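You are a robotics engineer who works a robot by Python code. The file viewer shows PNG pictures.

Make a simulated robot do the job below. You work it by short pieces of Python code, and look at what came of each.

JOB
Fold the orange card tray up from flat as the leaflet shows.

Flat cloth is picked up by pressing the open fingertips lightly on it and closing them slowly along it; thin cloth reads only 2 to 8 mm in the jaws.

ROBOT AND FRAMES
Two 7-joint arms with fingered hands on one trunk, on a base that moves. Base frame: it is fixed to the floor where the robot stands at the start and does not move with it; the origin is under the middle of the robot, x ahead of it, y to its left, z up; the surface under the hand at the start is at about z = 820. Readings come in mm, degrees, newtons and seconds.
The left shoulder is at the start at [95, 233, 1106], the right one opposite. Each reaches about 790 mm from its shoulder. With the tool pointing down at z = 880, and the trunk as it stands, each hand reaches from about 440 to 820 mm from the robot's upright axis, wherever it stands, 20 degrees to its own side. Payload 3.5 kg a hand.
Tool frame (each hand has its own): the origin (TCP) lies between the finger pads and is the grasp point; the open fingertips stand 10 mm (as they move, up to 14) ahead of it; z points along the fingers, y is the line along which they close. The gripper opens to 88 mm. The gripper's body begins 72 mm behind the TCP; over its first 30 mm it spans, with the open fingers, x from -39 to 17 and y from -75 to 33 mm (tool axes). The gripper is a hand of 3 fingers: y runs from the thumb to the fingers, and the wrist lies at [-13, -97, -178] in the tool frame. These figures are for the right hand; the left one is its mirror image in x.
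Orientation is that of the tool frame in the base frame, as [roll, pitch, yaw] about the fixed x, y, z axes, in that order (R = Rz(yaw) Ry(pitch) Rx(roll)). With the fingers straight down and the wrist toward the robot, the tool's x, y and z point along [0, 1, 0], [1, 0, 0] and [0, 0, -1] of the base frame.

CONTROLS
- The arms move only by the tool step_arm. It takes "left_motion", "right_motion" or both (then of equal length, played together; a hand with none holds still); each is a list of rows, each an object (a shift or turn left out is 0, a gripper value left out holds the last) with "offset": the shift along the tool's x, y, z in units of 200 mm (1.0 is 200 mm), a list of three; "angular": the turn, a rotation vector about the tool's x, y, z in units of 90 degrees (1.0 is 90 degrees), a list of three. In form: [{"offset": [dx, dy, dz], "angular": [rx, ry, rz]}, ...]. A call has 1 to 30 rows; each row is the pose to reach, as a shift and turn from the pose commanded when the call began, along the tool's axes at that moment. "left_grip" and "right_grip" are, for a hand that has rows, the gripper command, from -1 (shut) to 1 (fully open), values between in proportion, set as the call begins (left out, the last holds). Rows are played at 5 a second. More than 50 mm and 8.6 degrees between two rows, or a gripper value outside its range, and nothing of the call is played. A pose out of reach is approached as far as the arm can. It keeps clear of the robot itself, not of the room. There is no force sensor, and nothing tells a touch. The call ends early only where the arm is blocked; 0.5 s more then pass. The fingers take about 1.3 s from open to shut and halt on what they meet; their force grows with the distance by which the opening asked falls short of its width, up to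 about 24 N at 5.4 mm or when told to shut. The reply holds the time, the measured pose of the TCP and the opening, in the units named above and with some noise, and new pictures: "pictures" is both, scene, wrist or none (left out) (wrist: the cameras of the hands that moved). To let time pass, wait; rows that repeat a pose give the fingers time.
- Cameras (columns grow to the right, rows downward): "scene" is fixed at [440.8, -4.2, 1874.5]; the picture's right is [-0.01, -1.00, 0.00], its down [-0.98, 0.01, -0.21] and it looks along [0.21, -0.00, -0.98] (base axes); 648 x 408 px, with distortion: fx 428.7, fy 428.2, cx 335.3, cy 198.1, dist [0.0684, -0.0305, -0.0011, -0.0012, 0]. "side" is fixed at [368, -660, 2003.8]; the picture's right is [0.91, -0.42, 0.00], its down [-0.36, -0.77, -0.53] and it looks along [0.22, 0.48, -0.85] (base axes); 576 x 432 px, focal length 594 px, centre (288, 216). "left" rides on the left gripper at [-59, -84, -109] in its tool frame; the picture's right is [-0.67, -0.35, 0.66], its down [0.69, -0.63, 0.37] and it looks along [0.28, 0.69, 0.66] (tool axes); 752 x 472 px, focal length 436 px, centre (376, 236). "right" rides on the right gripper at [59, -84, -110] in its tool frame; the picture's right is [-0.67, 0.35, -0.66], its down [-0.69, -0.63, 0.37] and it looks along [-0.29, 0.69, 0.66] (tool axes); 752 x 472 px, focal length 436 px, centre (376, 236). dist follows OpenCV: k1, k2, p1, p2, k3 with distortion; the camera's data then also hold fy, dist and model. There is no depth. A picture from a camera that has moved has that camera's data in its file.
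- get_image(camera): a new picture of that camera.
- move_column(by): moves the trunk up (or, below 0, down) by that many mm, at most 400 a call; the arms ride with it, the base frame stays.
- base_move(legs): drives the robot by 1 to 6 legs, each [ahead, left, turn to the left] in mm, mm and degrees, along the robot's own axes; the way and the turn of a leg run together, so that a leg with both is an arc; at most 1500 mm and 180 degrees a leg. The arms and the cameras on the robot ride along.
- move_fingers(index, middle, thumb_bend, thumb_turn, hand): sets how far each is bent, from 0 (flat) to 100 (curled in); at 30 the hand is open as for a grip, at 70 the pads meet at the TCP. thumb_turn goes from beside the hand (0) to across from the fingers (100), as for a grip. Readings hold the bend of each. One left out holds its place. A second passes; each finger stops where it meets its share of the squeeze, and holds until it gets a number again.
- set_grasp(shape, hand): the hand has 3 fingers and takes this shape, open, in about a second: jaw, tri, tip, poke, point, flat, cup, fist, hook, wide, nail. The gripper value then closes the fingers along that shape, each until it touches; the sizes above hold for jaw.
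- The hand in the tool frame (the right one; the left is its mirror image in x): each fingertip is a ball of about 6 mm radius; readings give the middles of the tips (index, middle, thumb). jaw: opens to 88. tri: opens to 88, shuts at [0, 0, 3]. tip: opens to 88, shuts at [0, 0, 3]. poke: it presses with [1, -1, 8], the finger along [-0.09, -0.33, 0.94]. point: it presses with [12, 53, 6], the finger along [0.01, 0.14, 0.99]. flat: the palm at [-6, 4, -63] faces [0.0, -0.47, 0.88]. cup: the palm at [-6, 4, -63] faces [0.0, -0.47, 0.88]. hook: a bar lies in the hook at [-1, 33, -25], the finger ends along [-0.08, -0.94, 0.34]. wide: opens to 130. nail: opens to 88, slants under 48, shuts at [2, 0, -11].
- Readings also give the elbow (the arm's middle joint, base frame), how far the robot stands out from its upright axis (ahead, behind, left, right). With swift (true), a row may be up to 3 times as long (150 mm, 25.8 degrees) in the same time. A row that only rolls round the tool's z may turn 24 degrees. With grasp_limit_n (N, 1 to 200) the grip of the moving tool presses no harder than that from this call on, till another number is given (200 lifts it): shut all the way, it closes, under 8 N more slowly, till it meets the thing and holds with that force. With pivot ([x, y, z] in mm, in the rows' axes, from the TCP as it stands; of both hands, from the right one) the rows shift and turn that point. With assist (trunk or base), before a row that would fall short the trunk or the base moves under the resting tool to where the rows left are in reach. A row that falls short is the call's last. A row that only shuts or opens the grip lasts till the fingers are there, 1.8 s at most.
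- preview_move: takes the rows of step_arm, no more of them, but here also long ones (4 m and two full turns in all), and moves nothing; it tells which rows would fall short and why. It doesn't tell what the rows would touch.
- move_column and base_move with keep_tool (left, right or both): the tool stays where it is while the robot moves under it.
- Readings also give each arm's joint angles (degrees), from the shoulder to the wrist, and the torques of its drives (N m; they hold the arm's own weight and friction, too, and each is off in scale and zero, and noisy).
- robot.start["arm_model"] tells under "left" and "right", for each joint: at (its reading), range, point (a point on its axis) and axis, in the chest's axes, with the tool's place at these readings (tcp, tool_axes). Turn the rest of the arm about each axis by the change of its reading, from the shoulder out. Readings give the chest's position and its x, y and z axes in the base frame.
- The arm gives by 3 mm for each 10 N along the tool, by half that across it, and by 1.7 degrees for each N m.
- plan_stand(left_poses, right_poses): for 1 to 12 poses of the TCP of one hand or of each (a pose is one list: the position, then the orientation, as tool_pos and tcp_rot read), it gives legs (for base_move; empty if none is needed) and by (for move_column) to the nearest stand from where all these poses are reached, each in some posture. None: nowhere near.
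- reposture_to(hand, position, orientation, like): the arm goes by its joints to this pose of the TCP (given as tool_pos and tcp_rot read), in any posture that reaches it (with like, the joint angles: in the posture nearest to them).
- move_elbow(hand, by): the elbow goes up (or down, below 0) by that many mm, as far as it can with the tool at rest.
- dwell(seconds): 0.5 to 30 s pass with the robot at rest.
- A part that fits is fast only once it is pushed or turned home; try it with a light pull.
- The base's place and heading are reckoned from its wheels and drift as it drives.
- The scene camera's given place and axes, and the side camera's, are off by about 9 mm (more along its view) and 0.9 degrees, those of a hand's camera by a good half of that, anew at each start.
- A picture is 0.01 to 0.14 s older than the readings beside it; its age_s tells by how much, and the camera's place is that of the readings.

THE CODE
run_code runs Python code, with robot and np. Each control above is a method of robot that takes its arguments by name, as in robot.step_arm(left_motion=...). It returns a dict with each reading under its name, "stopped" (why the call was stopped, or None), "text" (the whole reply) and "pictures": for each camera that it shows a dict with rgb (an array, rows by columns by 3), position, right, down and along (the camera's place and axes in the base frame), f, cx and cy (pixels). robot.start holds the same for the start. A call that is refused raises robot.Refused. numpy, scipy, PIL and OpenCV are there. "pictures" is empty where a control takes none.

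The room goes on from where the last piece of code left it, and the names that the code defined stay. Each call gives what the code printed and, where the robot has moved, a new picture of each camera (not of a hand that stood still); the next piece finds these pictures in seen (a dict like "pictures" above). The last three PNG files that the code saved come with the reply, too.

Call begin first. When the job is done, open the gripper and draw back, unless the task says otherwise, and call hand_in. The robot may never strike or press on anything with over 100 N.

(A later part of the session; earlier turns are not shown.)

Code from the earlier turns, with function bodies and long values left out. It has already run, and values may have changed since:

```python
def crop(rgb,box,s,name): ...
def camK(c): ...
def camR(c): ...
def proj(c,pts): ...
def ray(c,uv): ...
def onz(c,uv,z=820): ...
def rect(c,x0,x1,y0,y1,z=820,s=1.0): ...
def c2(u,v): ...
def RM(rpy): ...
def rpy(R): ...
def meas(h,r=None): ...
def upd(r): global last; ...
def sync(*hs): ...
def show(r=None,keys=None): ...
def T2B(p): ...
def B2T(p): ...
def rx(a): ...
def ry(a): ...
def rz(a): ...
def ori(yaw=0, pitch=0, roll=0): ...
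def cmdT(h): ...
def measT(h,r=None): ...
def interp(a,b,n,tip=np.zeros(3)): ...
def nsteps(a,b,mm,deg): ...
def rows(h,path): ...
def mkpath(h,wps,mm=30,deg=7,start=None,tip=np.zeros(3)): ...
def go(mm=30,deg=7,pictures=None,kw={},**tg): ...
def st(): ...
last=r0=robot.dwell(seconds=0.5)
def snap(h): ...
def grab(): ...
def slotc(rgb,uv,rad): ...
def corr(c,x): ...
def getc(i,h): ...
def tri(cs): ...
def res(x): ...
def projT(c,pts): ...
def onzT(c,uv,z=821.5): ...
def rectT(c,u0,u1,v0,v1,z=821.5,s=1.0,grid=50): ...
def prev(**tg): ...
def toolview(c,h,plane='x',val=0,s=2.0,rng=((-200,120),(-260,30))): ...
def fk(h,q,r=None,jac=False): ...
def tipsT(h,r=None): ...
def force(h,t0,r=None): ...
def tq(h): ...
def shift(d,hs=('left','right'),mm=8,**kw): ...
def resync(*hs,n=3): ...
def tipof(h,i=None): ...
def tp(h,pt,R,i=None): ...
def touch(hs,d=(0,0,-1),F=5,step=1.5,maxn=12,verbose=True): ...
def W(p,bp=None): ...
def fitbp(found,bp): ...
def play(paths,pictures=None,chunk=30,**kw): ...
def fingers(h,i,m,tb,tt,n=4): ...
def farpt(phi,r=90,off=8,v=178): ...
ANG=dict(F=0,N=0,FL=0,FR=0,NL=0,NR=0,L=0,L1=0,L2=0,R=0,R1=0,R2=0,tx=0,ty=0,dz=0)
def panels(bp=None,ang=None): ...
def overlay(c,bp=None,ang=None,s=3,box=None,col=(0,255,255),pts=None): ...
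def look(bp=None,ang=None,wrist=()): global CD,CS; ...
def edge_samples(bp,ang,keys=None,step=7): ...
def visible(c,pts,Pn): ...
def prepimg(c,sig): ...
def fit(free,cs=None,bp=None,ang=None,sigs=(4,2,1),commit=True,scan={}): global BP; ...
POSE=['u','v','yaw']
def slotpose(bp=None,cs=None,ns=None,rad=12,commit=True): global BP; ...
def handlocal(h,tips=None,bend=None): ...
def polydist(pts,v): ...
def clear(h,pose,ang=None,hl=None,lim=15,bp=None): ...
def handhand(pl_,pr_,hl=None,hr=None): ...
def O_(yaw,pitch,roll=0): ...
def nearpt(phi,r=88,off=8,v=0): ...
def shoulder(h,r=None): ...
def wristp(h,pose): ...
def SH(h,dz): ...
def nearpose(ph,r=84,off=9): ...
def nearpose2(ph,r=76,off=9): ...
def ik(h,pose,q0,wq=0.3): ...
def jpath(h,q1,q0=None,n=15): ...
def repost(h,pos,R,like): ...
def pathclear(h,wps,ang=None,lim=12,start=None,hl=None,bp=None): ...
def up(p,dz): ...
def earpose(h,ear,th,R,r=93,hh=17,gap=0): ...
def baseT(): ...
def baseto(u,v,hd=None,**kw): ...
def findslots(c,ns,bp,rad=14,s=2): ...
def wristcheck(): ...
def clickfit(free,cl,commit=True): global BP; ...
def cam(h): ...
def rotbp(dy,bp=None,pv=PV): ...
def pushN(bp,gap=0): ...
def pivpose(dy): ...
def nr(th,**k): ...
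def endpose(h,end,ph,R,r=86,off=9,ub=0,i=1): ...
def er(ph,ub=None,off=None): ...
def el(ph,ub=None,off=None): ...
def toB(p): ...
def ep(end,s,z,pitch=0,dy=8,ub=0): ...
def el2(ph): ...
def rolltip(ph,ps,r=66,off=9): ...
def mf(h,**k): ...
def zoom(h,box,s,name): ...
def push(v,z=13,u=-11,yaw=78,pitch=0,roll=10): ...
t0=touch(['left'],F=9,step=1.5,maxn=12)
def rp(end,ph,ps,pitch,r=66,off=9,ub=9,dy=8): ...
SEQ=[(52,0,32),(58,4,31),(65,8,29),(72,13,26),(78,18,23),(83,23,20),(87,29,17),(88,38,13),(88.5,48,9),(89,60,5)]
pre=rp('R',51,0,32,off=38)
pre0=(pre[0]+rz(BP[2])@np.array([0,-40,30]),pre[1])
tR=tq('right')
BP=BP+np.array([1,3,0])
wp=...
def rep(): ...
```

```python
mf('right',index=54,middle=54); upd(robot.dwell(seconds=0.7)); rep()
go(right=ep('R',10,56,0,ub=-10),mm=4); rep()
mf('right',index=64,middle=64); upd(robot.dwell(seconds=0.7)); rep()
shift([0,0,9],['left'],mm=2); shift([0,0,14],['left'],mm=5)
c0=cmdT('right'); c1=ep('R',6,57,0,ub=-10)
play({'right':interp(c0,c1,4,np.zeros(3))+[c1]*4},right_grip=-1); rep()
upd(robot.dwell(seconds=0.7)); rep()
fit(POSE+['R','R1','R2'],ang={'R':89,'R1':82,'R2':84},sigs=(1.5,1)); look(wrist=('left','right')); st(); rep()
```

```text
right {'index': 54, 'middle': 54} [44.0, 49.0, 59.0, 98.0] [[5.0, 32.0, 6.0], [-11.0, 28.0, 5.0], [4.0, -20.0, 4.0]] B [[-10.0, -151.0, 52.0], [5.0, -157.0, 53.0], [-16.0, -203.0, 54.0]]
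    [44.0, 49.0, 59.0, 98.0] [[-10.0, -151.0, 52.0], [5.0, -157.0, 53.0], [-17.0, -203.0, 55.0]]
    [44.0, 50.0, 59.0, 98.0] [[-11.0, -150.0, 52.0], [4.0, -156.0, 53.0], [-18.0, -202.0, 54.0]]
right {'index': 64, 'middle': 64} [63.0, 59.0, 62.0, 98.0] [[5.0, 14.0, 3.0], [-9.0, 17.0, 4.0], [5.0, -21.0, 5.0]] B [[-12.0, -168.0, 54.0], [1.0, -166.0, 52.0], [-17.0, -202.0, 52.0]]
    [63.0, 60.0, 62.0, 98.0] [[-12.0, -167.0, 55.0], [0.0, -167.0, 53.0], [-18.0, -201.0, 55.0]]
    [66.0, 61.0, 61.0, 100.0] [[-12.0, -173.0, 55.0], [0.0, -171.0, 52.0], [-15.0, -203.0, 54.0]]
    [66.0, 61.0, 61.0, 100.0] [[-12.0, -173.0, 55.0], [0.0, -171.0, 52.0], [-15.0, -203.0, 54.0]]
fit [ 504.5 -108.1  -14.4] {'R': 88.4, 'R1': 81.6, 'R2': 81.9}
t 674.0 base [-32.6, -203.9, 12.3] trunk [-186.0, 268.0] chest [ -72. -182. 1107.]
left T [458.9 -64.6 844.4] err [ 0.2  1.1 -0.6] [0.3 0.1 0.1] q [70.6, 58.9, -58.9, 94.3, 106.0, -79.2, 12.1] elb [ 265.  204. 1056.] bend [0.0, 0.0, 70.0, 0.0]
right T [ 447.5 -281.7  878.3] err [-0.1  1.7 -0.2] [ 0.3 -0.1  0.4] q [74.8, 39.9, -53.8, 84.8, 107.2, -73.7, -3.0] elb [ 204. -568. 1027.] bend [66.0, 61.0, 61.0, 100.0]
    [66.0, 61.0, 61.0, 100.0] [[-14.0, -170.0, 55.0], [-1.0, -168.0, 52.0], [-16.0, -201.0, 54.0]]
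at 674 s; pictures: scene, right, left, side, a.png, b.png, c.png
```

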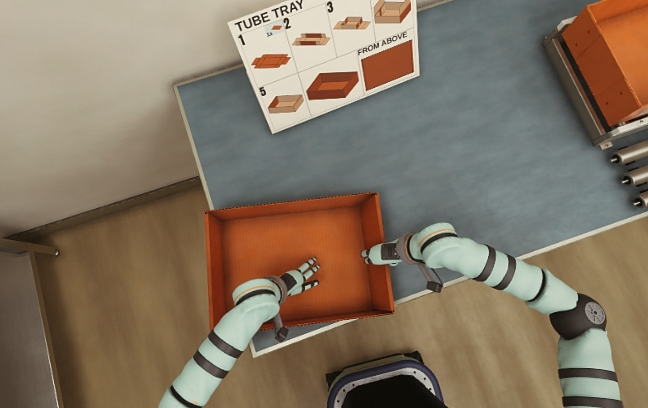

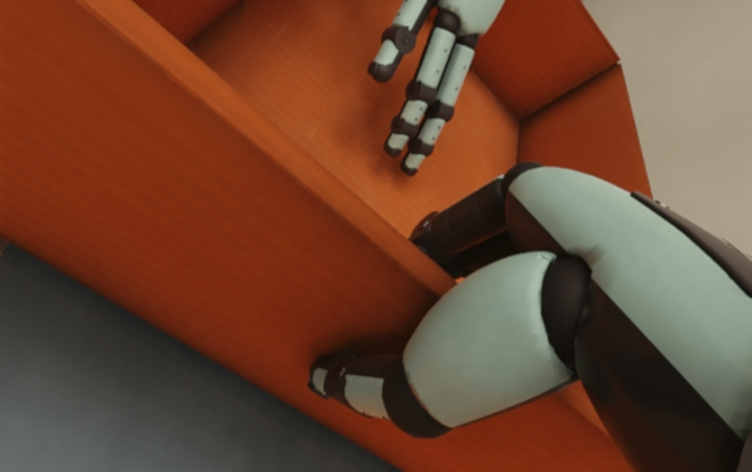

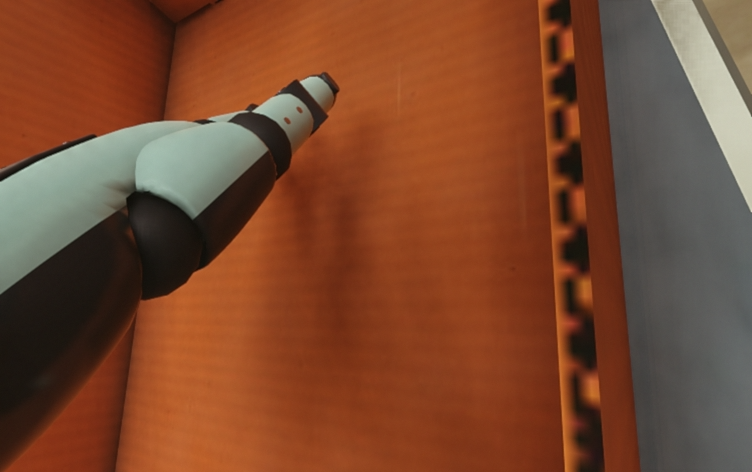

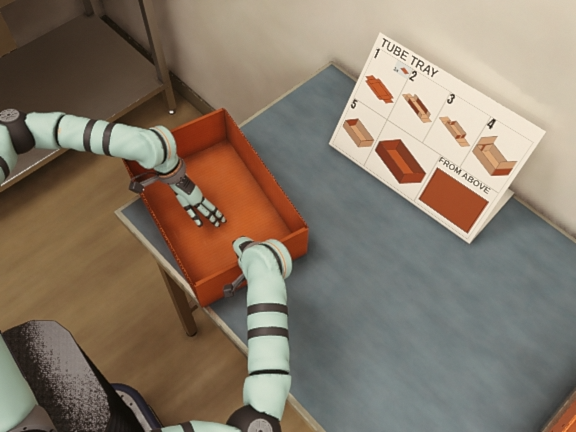

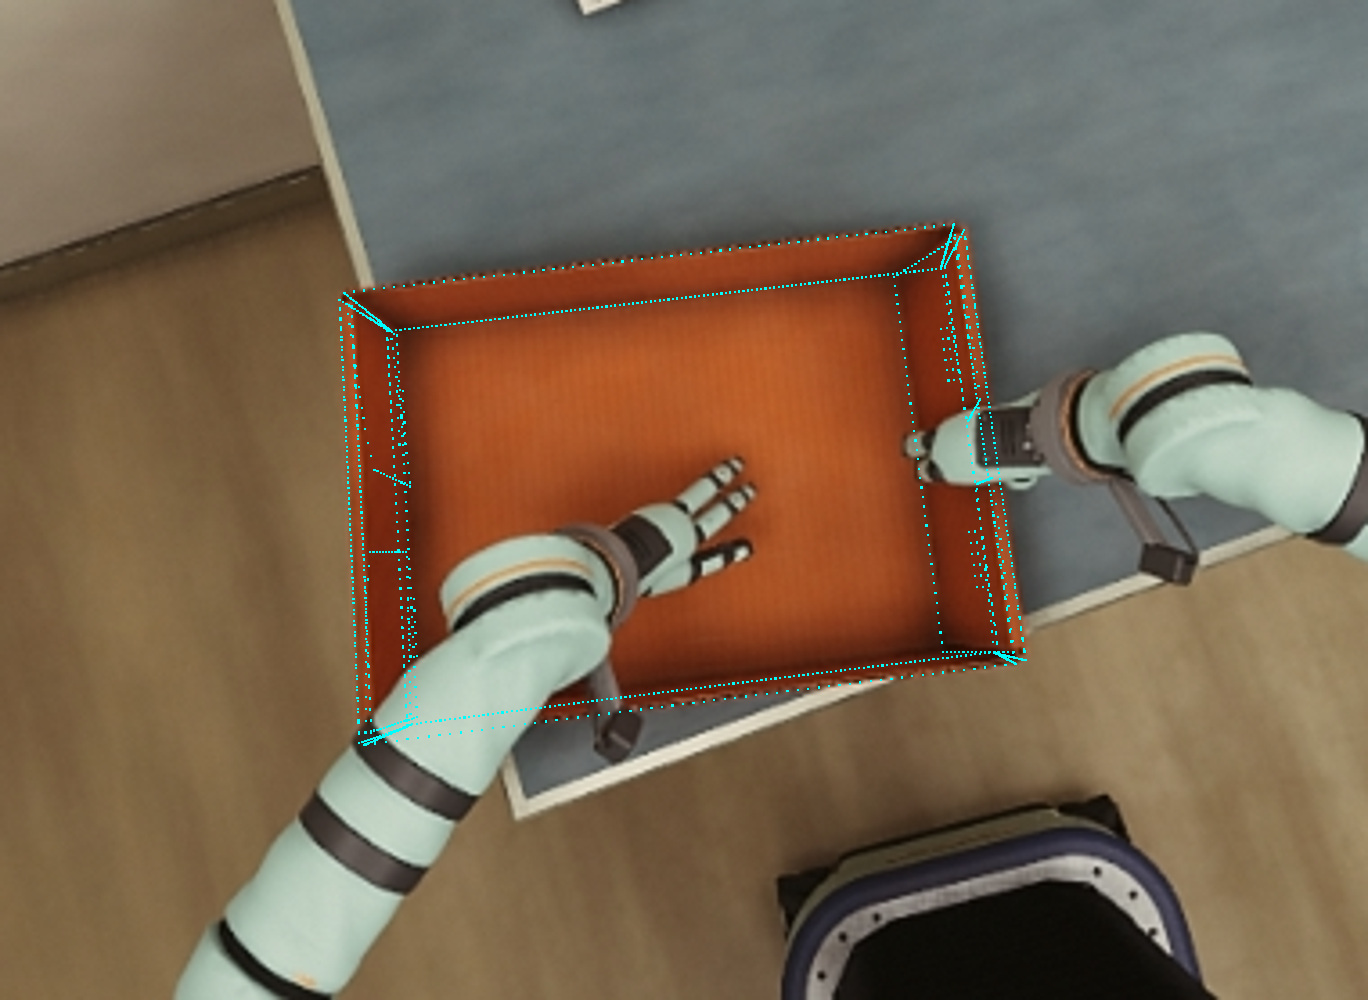

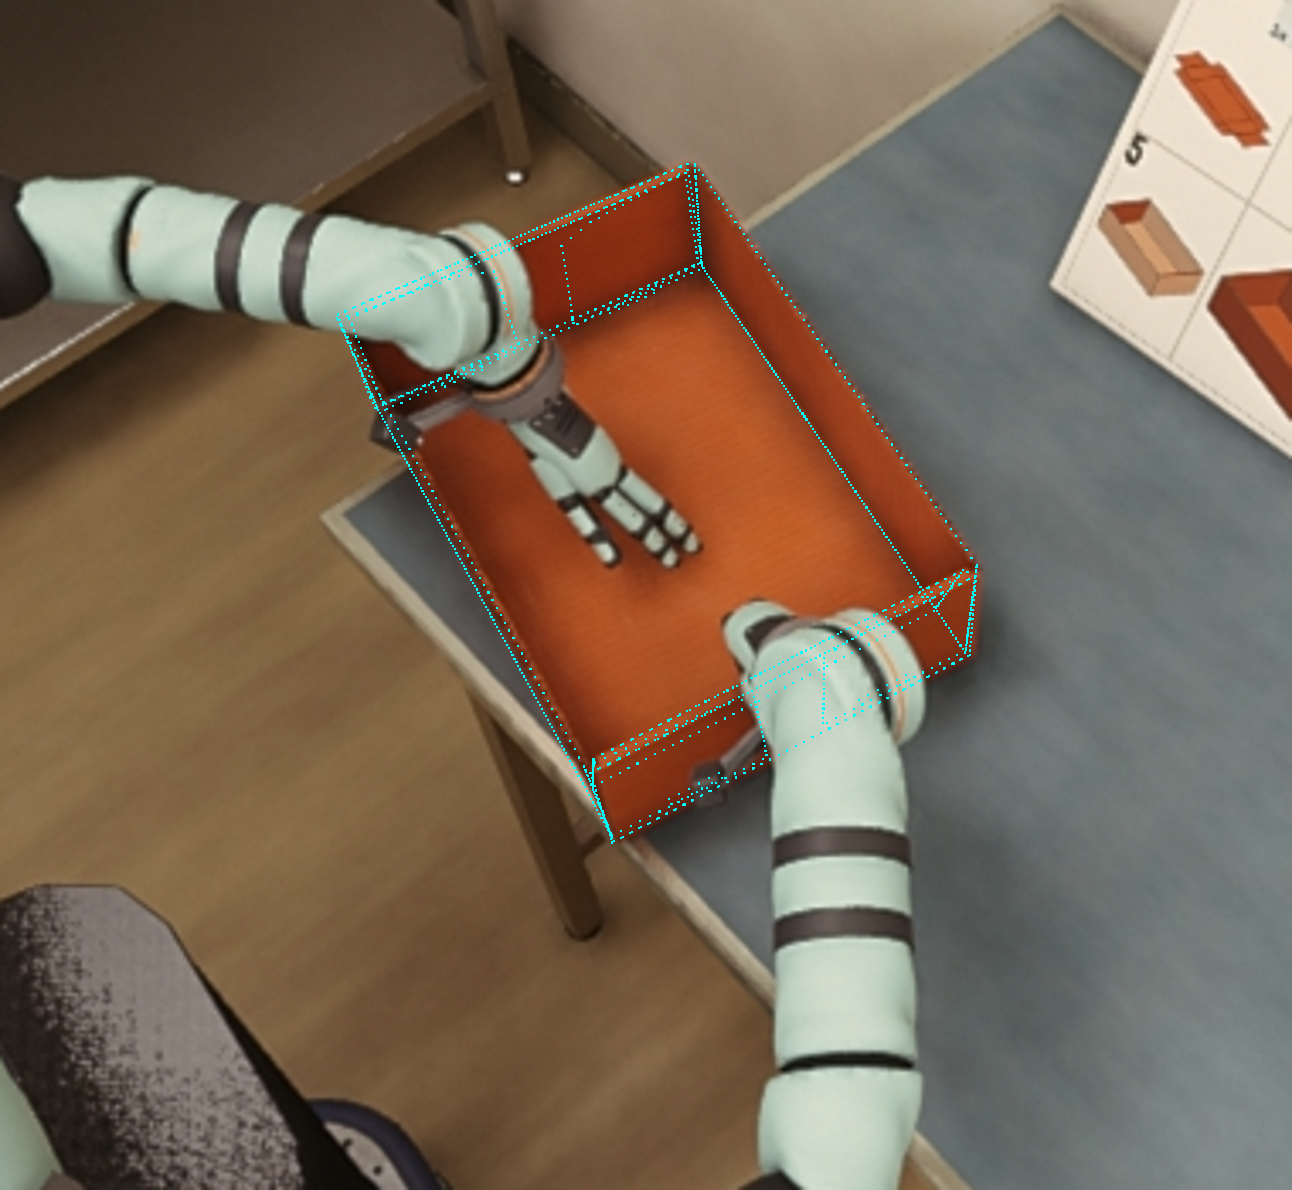

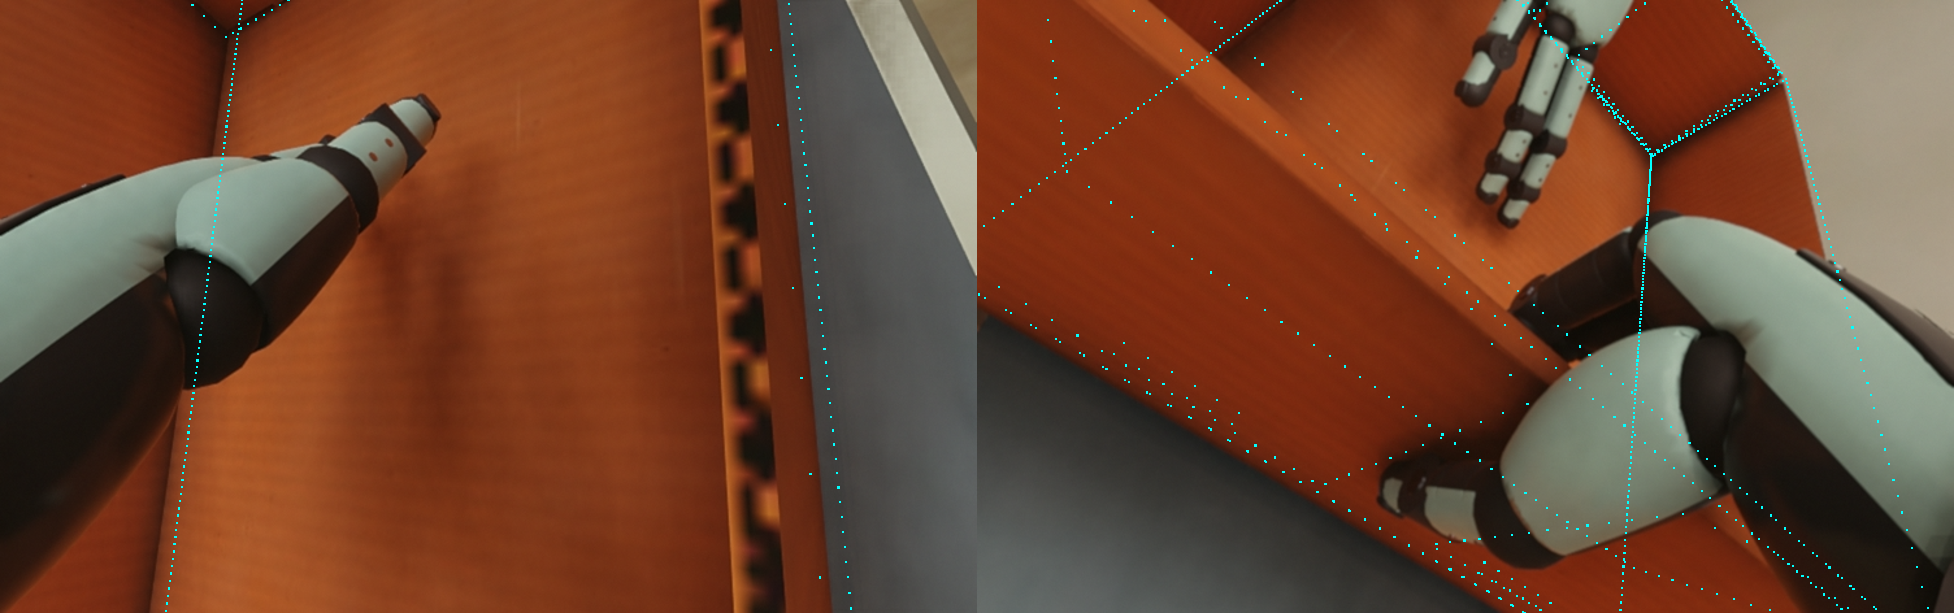

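```python
tipL=np.array(last['left_fingertips'][1])
def pushL(v,z=15,u=-10,yaw=-78,pitch=0,roll=-10):
    R=O_(yaw,pitch,roll); return (W([u,-v,z])-R@tipL,R)
wp=[pushL(100,z=24),pushL(138)]
print(pathclear('left',wp,lim=20),[handhand(pushL(v),cmdT('right')) for v in (138,160,178)])
q,e=ik('left',pushL(170),np.array(last['left_joint angles'])); P=fk('left',q)[2]; print(q.round(),e,'elbow',toB(P[3]).round(),'wrist',toB(P[5]).round())
assert prev(left=wp+[pushL(185)])
go(left=wp,mm=15,deg=5)
go(left=pushL(144),mm=3)
tR=tq('right'); tL=tq('left')
zoom('left',(0,0,752,472),1.6,'a.png')
for v in range(147,178,3):
    go(left=pushL(v),mm=3)
    fr=force('right',tR)@rz(BP[2]); fl=force('left',tL)@rz(BP[2]); tl=toB(tipsT('left')); tr=toB(tipsT('right'))
    print(v,'FL',fl.round(1),'FR',fr.round(1),'Ltips',tl[:2,1:].round(1).tolist(),last['left_bend'][:2],'Rtips',tr[:,1].round(1))
    if abs(fl[1])>18: break
zoom('left',(0,0,752,472),1.6,'b.png'); zoom('scene',(320,180,440,330),7,'c.png')
st()
```

```text
{'fing:floor': 9, 'fing:table': 12, 'cam:N': 16, 'fing:R2': 13} [(38, 'fing', 'fing'), (23, 'fing', 'fing'), (11, 'fing', 'fing')]
[ 69.  38. -51.  72. 123. -84. -20.] 0.004828788317837218 elbow [-265.  162.  176.] wrist [-17.  18. 173.]
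['every row is in reach']
147 FL [ 0.4 -0.6 -1.2] FR [-0.4 -0.4  0.3] Ltips [[-141.5, 21.0], [-144.5, 13.1]] [0.0, 0.0] Rtips [-172.1 -169.9 -199.9]
150 FL [-0.3 -0.6 -0.9] FR [-0.1 -0.1  0.3] Ltips [[-145.2, 21.7], [-148.1, 13.8]] [0.0, 0.0] Rtips [-172.2 -170.  -200. ]
153 FL [-0.3 -0.  -0.4] FR [-0.4  0.2 -0.1] Ltips [[-147.9, 20.8], [-150.9, 12.9]] [0.0, 0.0] Rtips [-172.2 -170.  -200. ]
156 FL [-0.1  0.1 -0. ] FR [0.1 0.  0. ] Ltips [[-150.5, 22.1], [-153.5, 14.2]] [0.0, 0.0] Rtips [-172.2 -170.  -200. ]
159 FL [ 0.4  0.3 -0.7] FR [ 0.2 -0.4 -0.2] Ltips [[-153.5, 22.1], [-156.4, 14.2]] [0.0, 0.0] Rtips [-172.2 -170.  -200. ]
162 FL [-0.6  2.4  0.6] FR [ 0.7 -1.4  0.3] Ltips [[-155.2, 21.9], [-157.3, 12.0]] [0.0, 1.0] Rtips [-172.4 -171.7 -203.3]
165 FL [0.3 4.1 0.9] FR [ 0.5 -2.7 -0.2] Ltips [[-156.2, 23.7], [-158.4, 13.8]] [0.0, 1.0] Rtips [-173.5 -173.3 -203.5]
168 FL [0.2 6.  0.9] FR [ 1.2 -6.6  0.8] Ltips [[-159.7, 23.1], [-162.9, 13.1]] [0.0, 0.0] Rtips [-175.2 -175.1 -202.9]
171 FL [-0.8  9.   2.3] FR [ 1.7 -7.9 -0.6] Ltips [[-162.2, 22.5], [-163.5, 10.8]] [0.0, 1.0] Rtips [-175.7 -175.7 -202.1]
174 FL [-0.3  8.7  0.2] FR [ 1.  -9.1 -0.2] Ltips [[-165.2, 23.8], [-165.1, 16.6]] [0.0, 3.0] Rtips [-176.1 -177.4 -202.4]
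177 FL [-1.7 12.3  1.2] FR [  2.  -11.4  -1.1] Ltips [[-167.6, 22.3], [-170.1, 11.6]] [0.0, 0.0] Rtips [-180.6 -180.2 -203.5]
t 685.0 base [-32.6, -203.8, 12.3] trunk [-186.0, 268.0] chest [ -73. -184. 1107.]
left T [ 445.8 -182.3  821.2] err [ 2.2  5.9 -0.6] [-0.   0.   0.2] q [69.5, 39.0, -53.2, 73.7, 123.5, -82.1, -20.3] elb [ 288.  116. 1004.] bend [0.0, 0.0, 70.0, 0.0]
right T [ 448.6 -288.5  877.9] err [ 1.  -5.  -0.6] [-0.1  0.   0.2] q [74.8, 40.2, -53.8, 84.6, 107.4, -74.1, -3.1] elb [ 205. -568. 1029.] bend [71.0, 67.0, 61.0, 98.0]
at 685 s; pictures: scene, right, left, side, a.png, b.png, c.png
```

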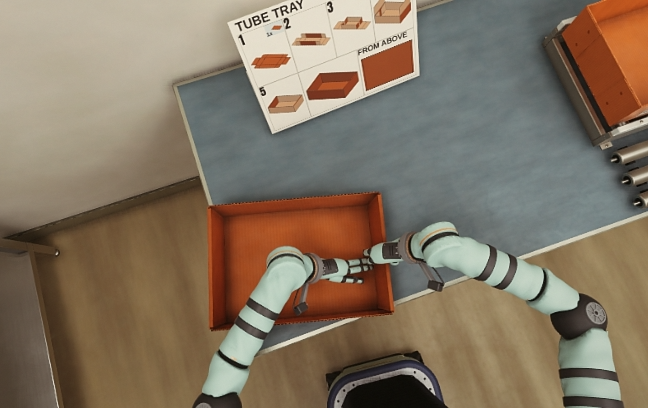

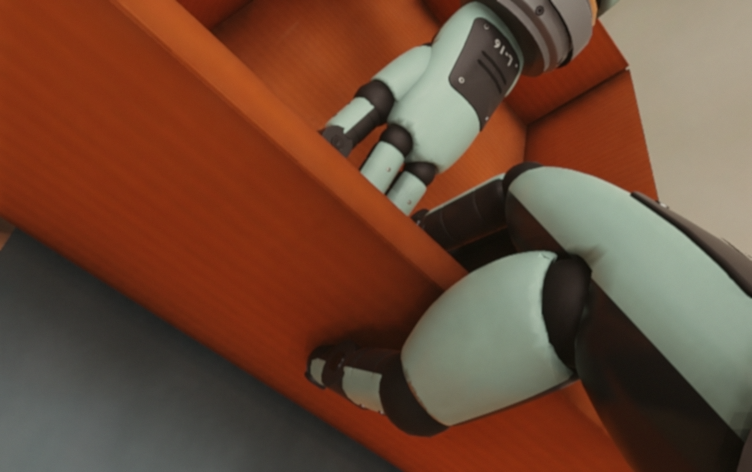

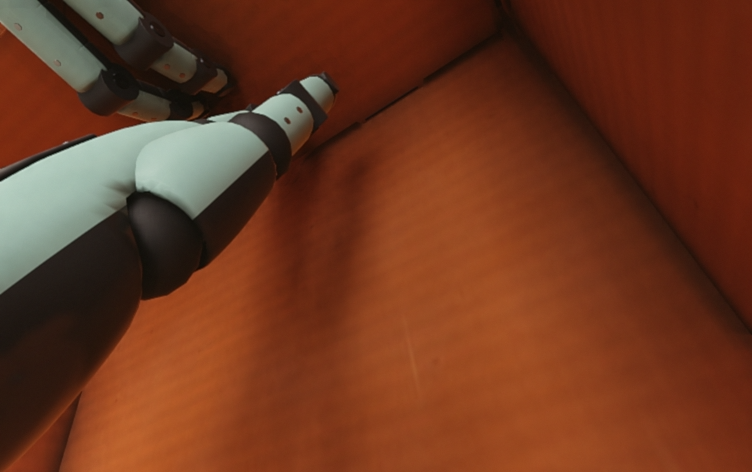

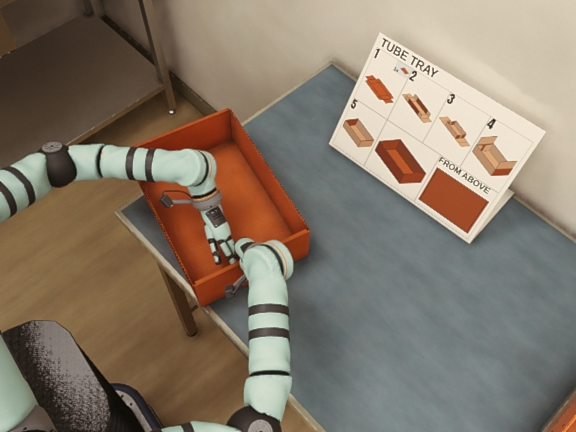

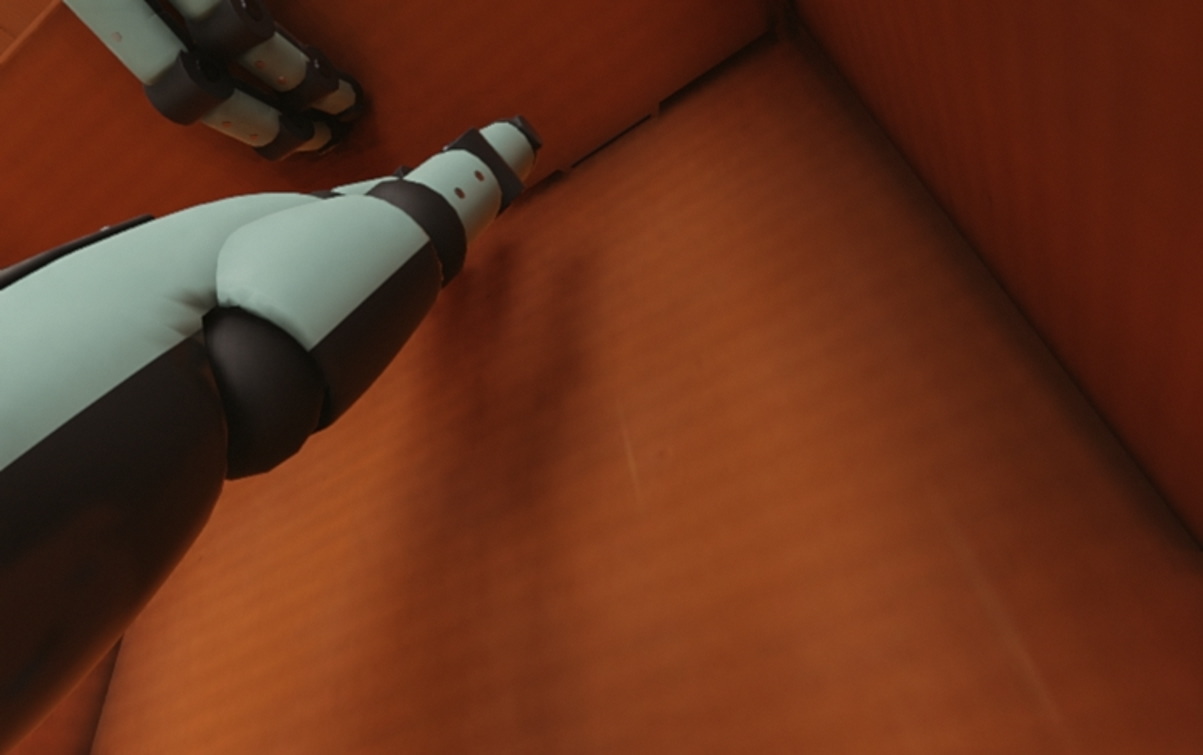

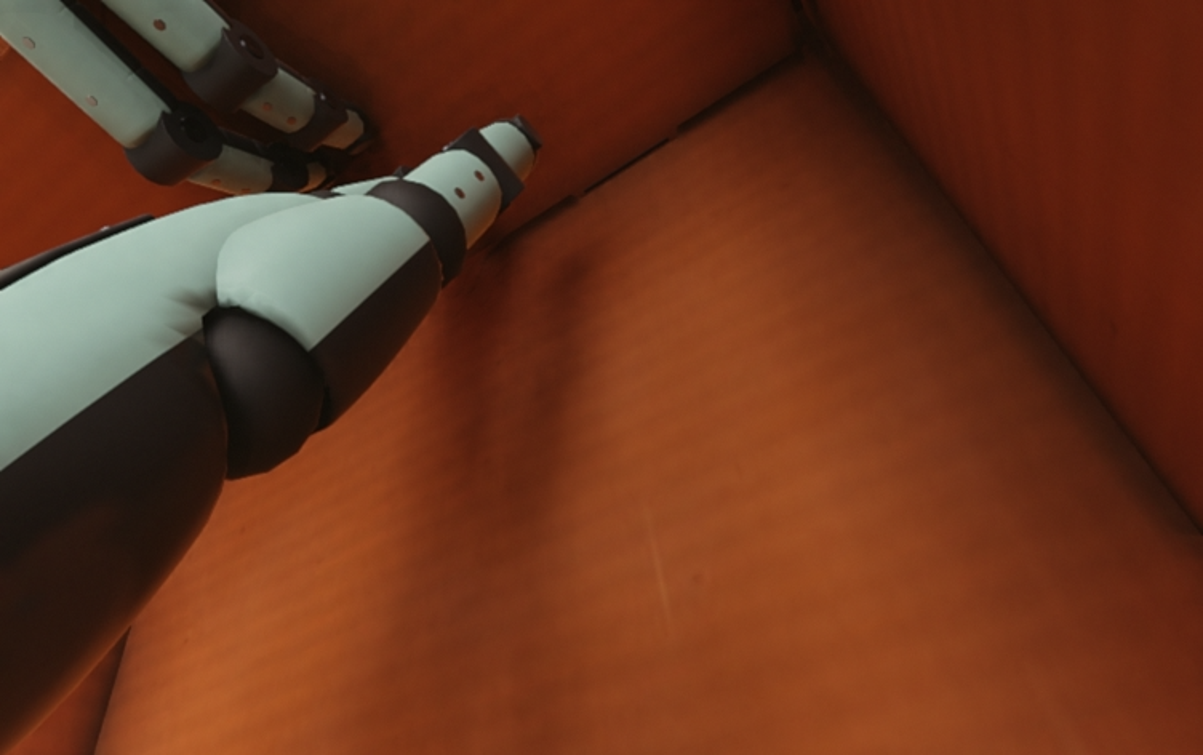

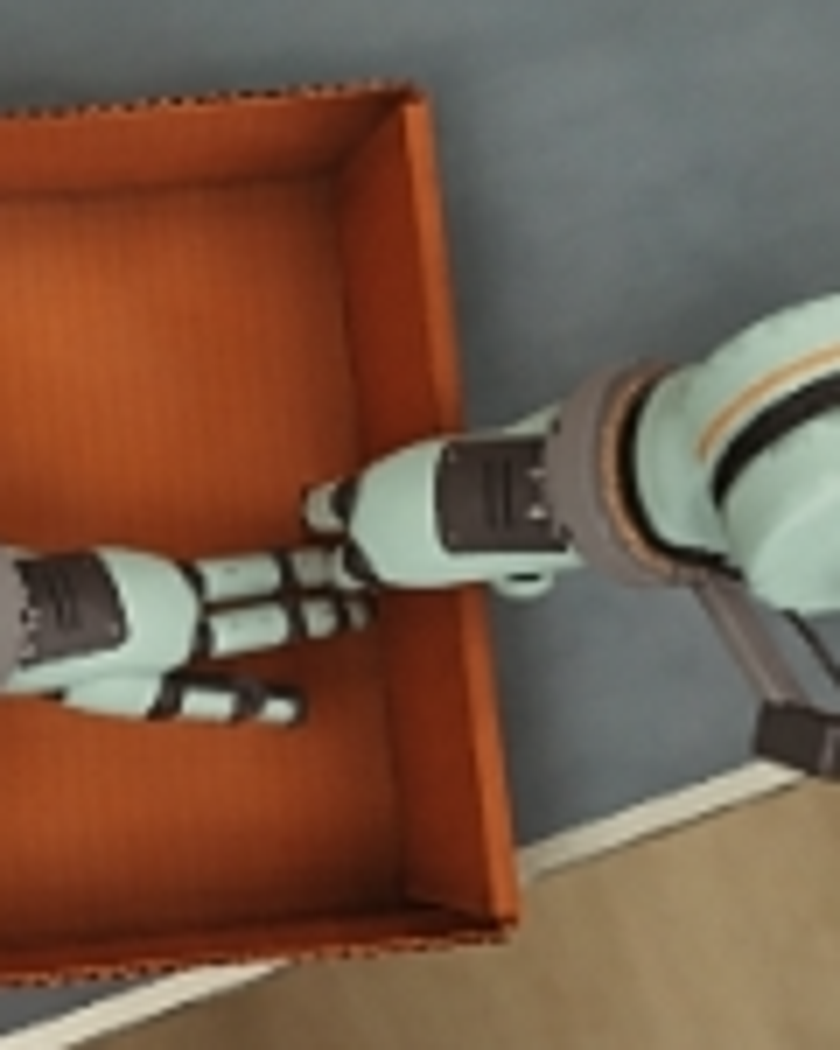

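```python
for v in np.arange(179.5,196,2.5):
    go(left=pushL(v),mm=3)
    fr=force('right',tR)@rz(BP[2]); fl=force('left',tL)@rz(BP[2]); tl=toB(tipsT('left')); tr=toB(tipsT('right'))
    sep=tr[:2,1].mean()-tr[2,1]
    print(v,'FL',fl.round(1),'FR',fr.round(1),'Ltips',tl[:2,1:].round(1).tolist(),last['left_bend'][:2],'Rtips',tr[:,1].round(1),'sep',sep.round(1))
    if abs(fl[1])>24 or sep<17.5: break
zoom('left',(250,0,560,190),4.3,'b.png'); zoom('scene',(320,180,440,330),7,'c.png')
st()
```

```text
179.5 FL [-1.2 13.4  0.1] FR [  1.6 -12.7  -1.3] Ltips [[-170.0, 21.9], [-173.3, 12.4]] [0.0, 0.0] Rtips [-182.5 -182.8 -204.5] sep 21.8
182.0 FL [-2.4 14.1  0.8] FR [  2.  -13.9  -1.2] Ltips [[-173.2, 20.9], [-175.8, 11.4]] [0.0, 0.0] Rtips [-181.3 -180.8 -200.7] sep 19.6
184.5 FL [-2.6 11.4 -0.1] FR [  2.7 -11.1  -1. ] Ltips [[-175.8, 20.5], [-176.8, 15.0]] [0.0, 2.0] Rtips [-180.9 -180.9 -197.7] sep 16.8
t 687.3 base [-32.6, -203.9, 12.3] trunk [-186.0, 268.0] chest [ -72. -184. 1107.]
left T [ 444.  -190.2  819.7] err [ 2.2  5.2 -2.1] [ 0.2 -0.   0.1] q [70.0, 38.0, -53.7, 73.5, 122.7, -81.8, -19.5] elb [ 288.  110. 1001.] bend [0.0, 2.0, 70.0, 0.0]
right T [ 449.5 -286.7  877.6] err [ 1.9 -3.2 -0.9] [-0.1  0.   0.1] q [74.8, 40.2, -53.9, 84.6, 107.3, -74.0, -3.0] elb [ 205. -568. 1029.] bend [71.0, 69.0, 62.0, 99.0]
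at 687 s; pictures: scene, left, side, b.png, c.png
```

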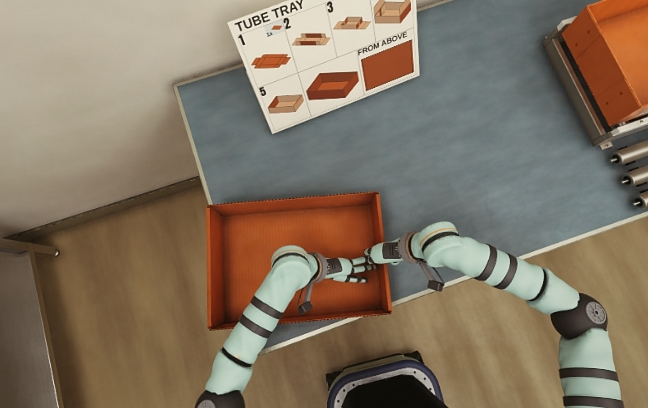

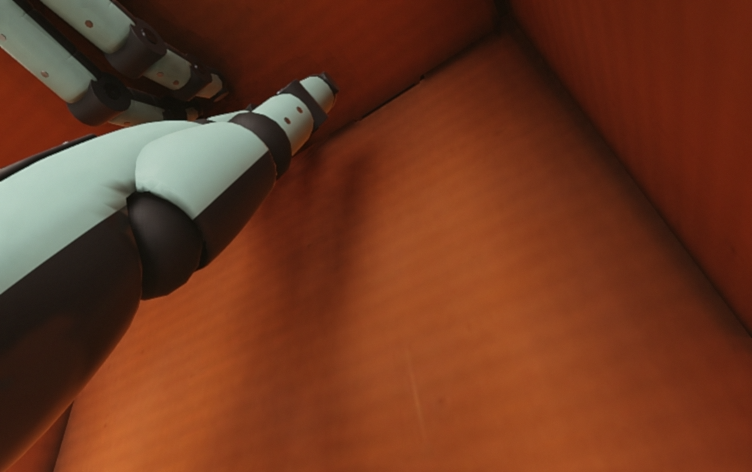

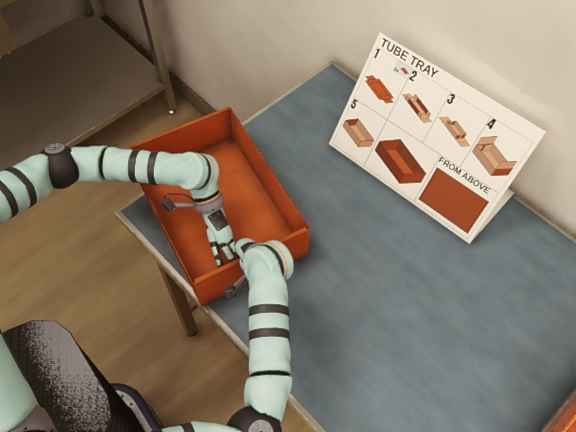

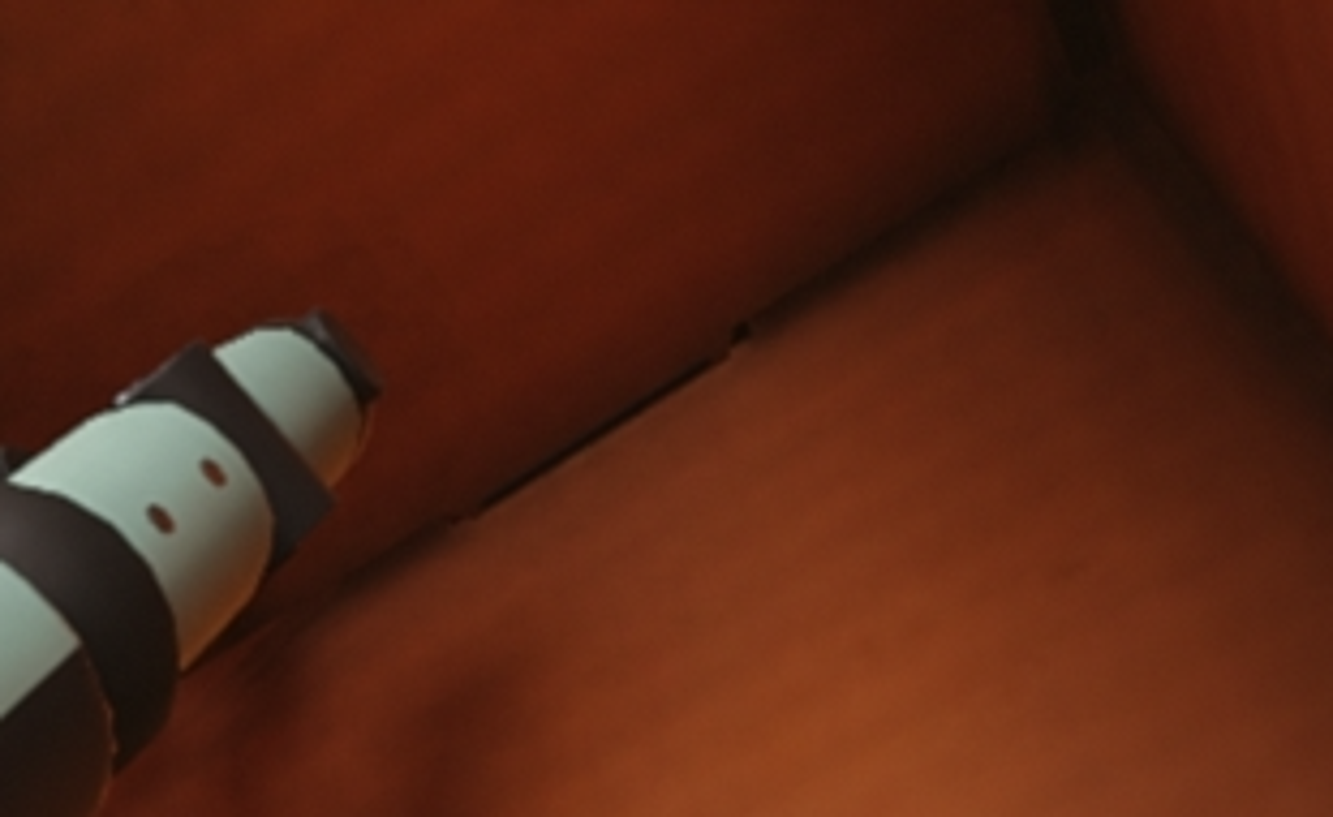

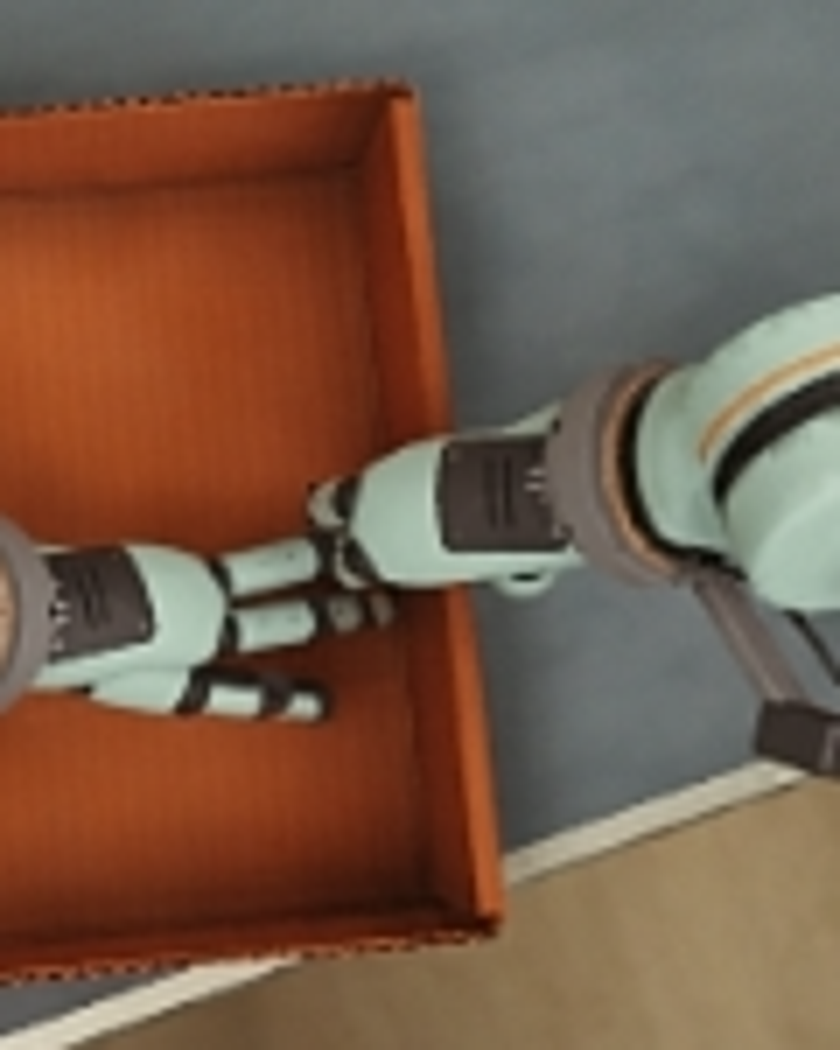

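```python
for v in (186.5,188.5,190.5):
    go(left=pushL(v),mm=3)
    fr=force('right',tR)@rz(BP[2]); fl=force('left',tL)@rz(BP[2]); tl=toB(tipsT('left')); tr=toB(tipsT('right'))
    sep=tr[:2,1].mean()-tr[2,1]
    print(v,'FL',fl.round(1),'FR',fr.round(1),'Ltips',tl[:2,1:].round(1).tolist(),last['left_bend'][:2],'Rtips',tr[:,1].round(1),'sep',sep.round(1))
    if abs(fl[1])>20: break
upd(robot.dwell(seconds=0.6))
zoom('left',(250,0,560,190),4.3,'b.png'); zoom('scene',(320,180,440,330),7,'c.png')
```

```text
186.5 FL [-1.9 14.5  1.2] FR [  1.4 -13.7  -2.9] Ltips [[-176.5, 20.2], [-179.3, 14.1]] [0.0, 1.0] Rtips [-182.3 -182.7 -198.4] sep 15.9
188.5 FL [ 0.  15.5  0.3] FR [  1.4 -14.7  -2.6] Ltips [[-178.7, 21.5], [-181.5, 12.2]] [0.0, 0.0] Rtips [-183.3 -184.  -200.3] sep 16.6
190.5 FL [-0.2 17.8  2.2] FR [  1.4 -17.5  -1.9] Ltips [[-178.7, 22.1], [-180.5, 11.6]] [0.0, 0.0] Rtips [-184.4 -183.9 -200.8] sep 16.6
at 690 s; pictures: scene, right, left, side, b.png, c.png
```

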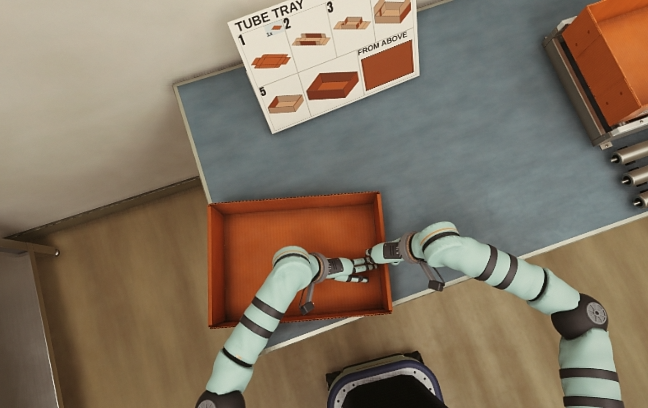

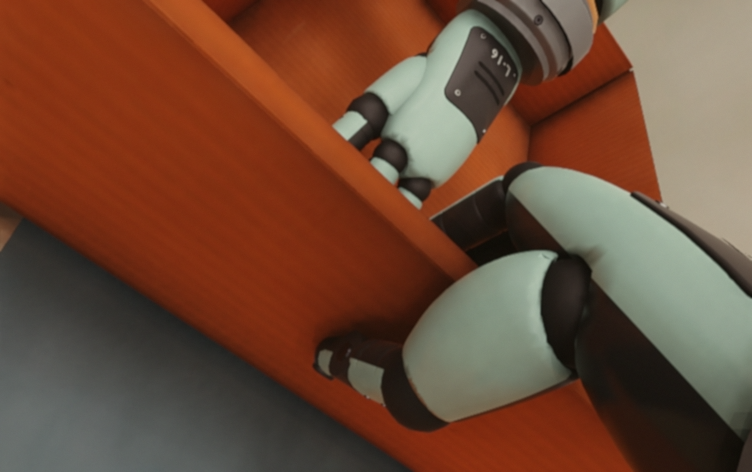

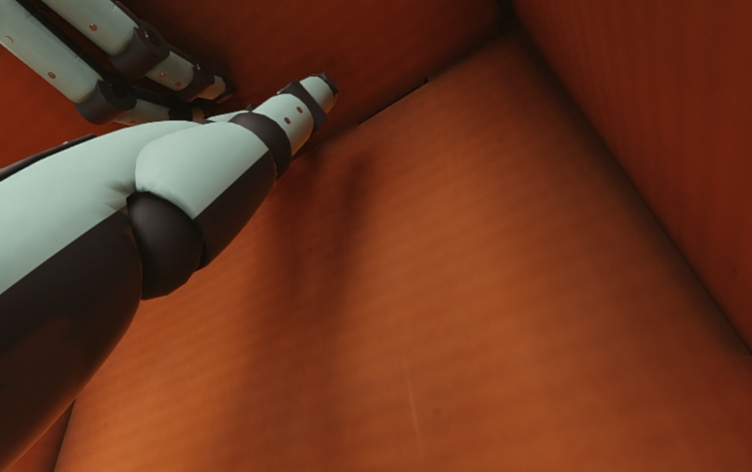

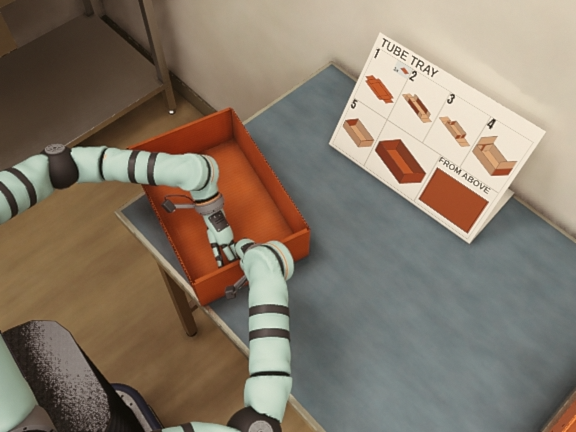

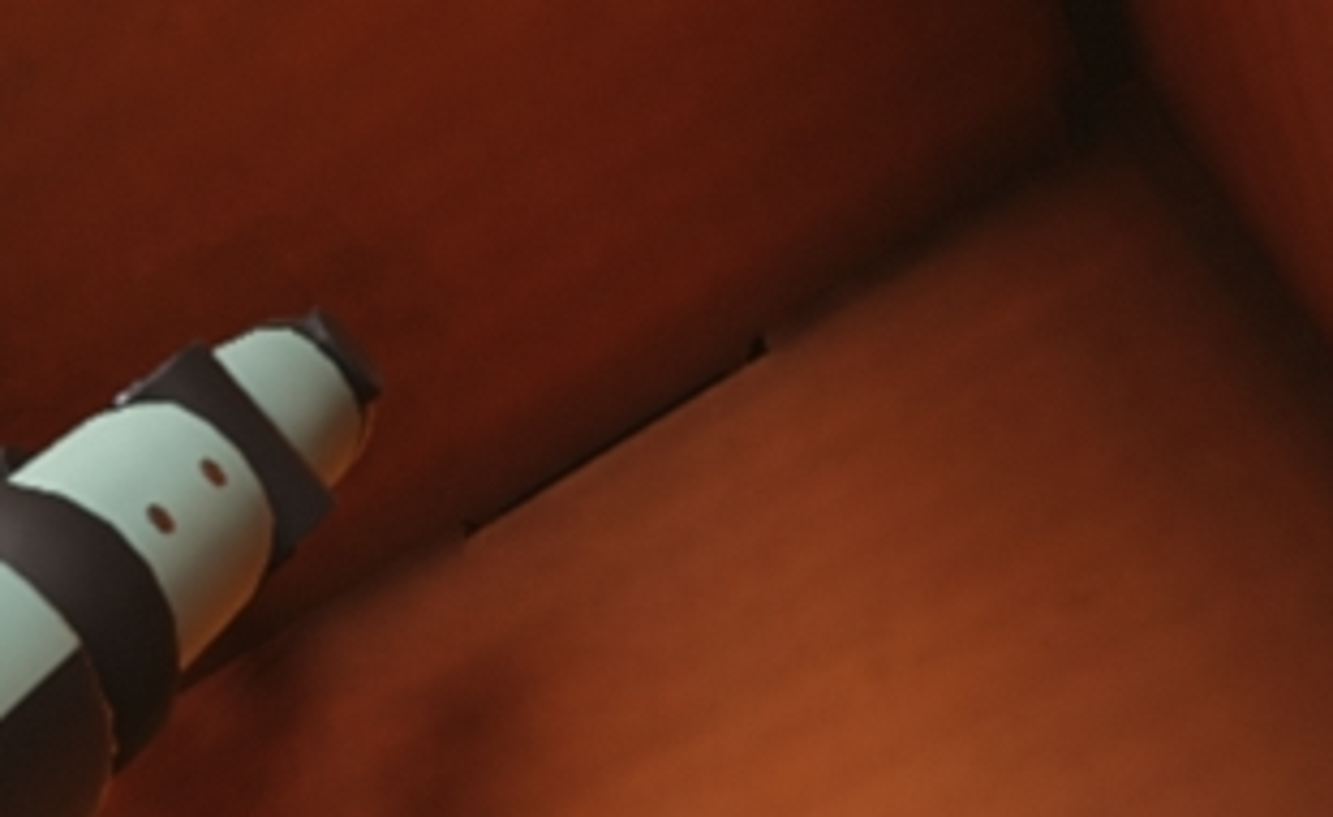

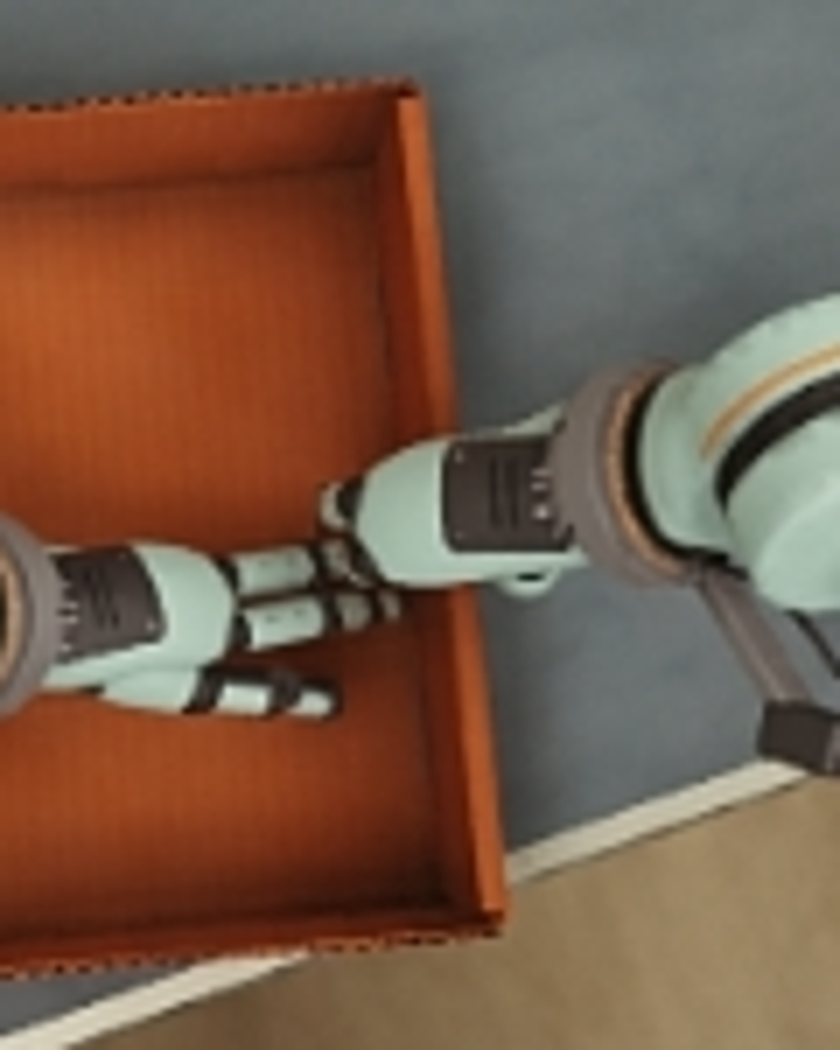

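```python
go(left=[pushL(175),pushL(150,z=18)],mm=3)
rep()
c=cmdT('right')
play({'right':[c]*3},right_grip=-0.75); rep()
play({'right':[c]*3},right_grip=-0.35); rep()
upd(robot.dwell(seconds=1.5))
zoom('left',(250,0,560,190),4.3,'c.png')
ANG.update({'R':90,'R1':90,'R2':90}); BP=np.array([514,-110,-17.5])
fit(POSE,sigs=(3,2,1)); look()
```

```text
[70.0, 67.0, 66.0, 99.0] [[-15.0, -176.0, 54.0], [1.0, -177.0, 53.0], [-17.0, -192.0, 55.0]]
    [70.0, 67.0, 65.0, 100.0] [[-16.0, -176.0, 55.0], [-2.0, -178.0, 53.0], [-14.0, -195.0, 55.0]]
    [57.0, 56.0, 56.0, 100.0] [[-13.0, -163.0, 54.0], [0.0, -164.0, 52.0], [-14.0, -204.0, 54.0]]
fit [ 520.5 -108.6  -19.8] {}
at 699 s; pictures: scene, right, left, side, c.png, a.png, b.png
```

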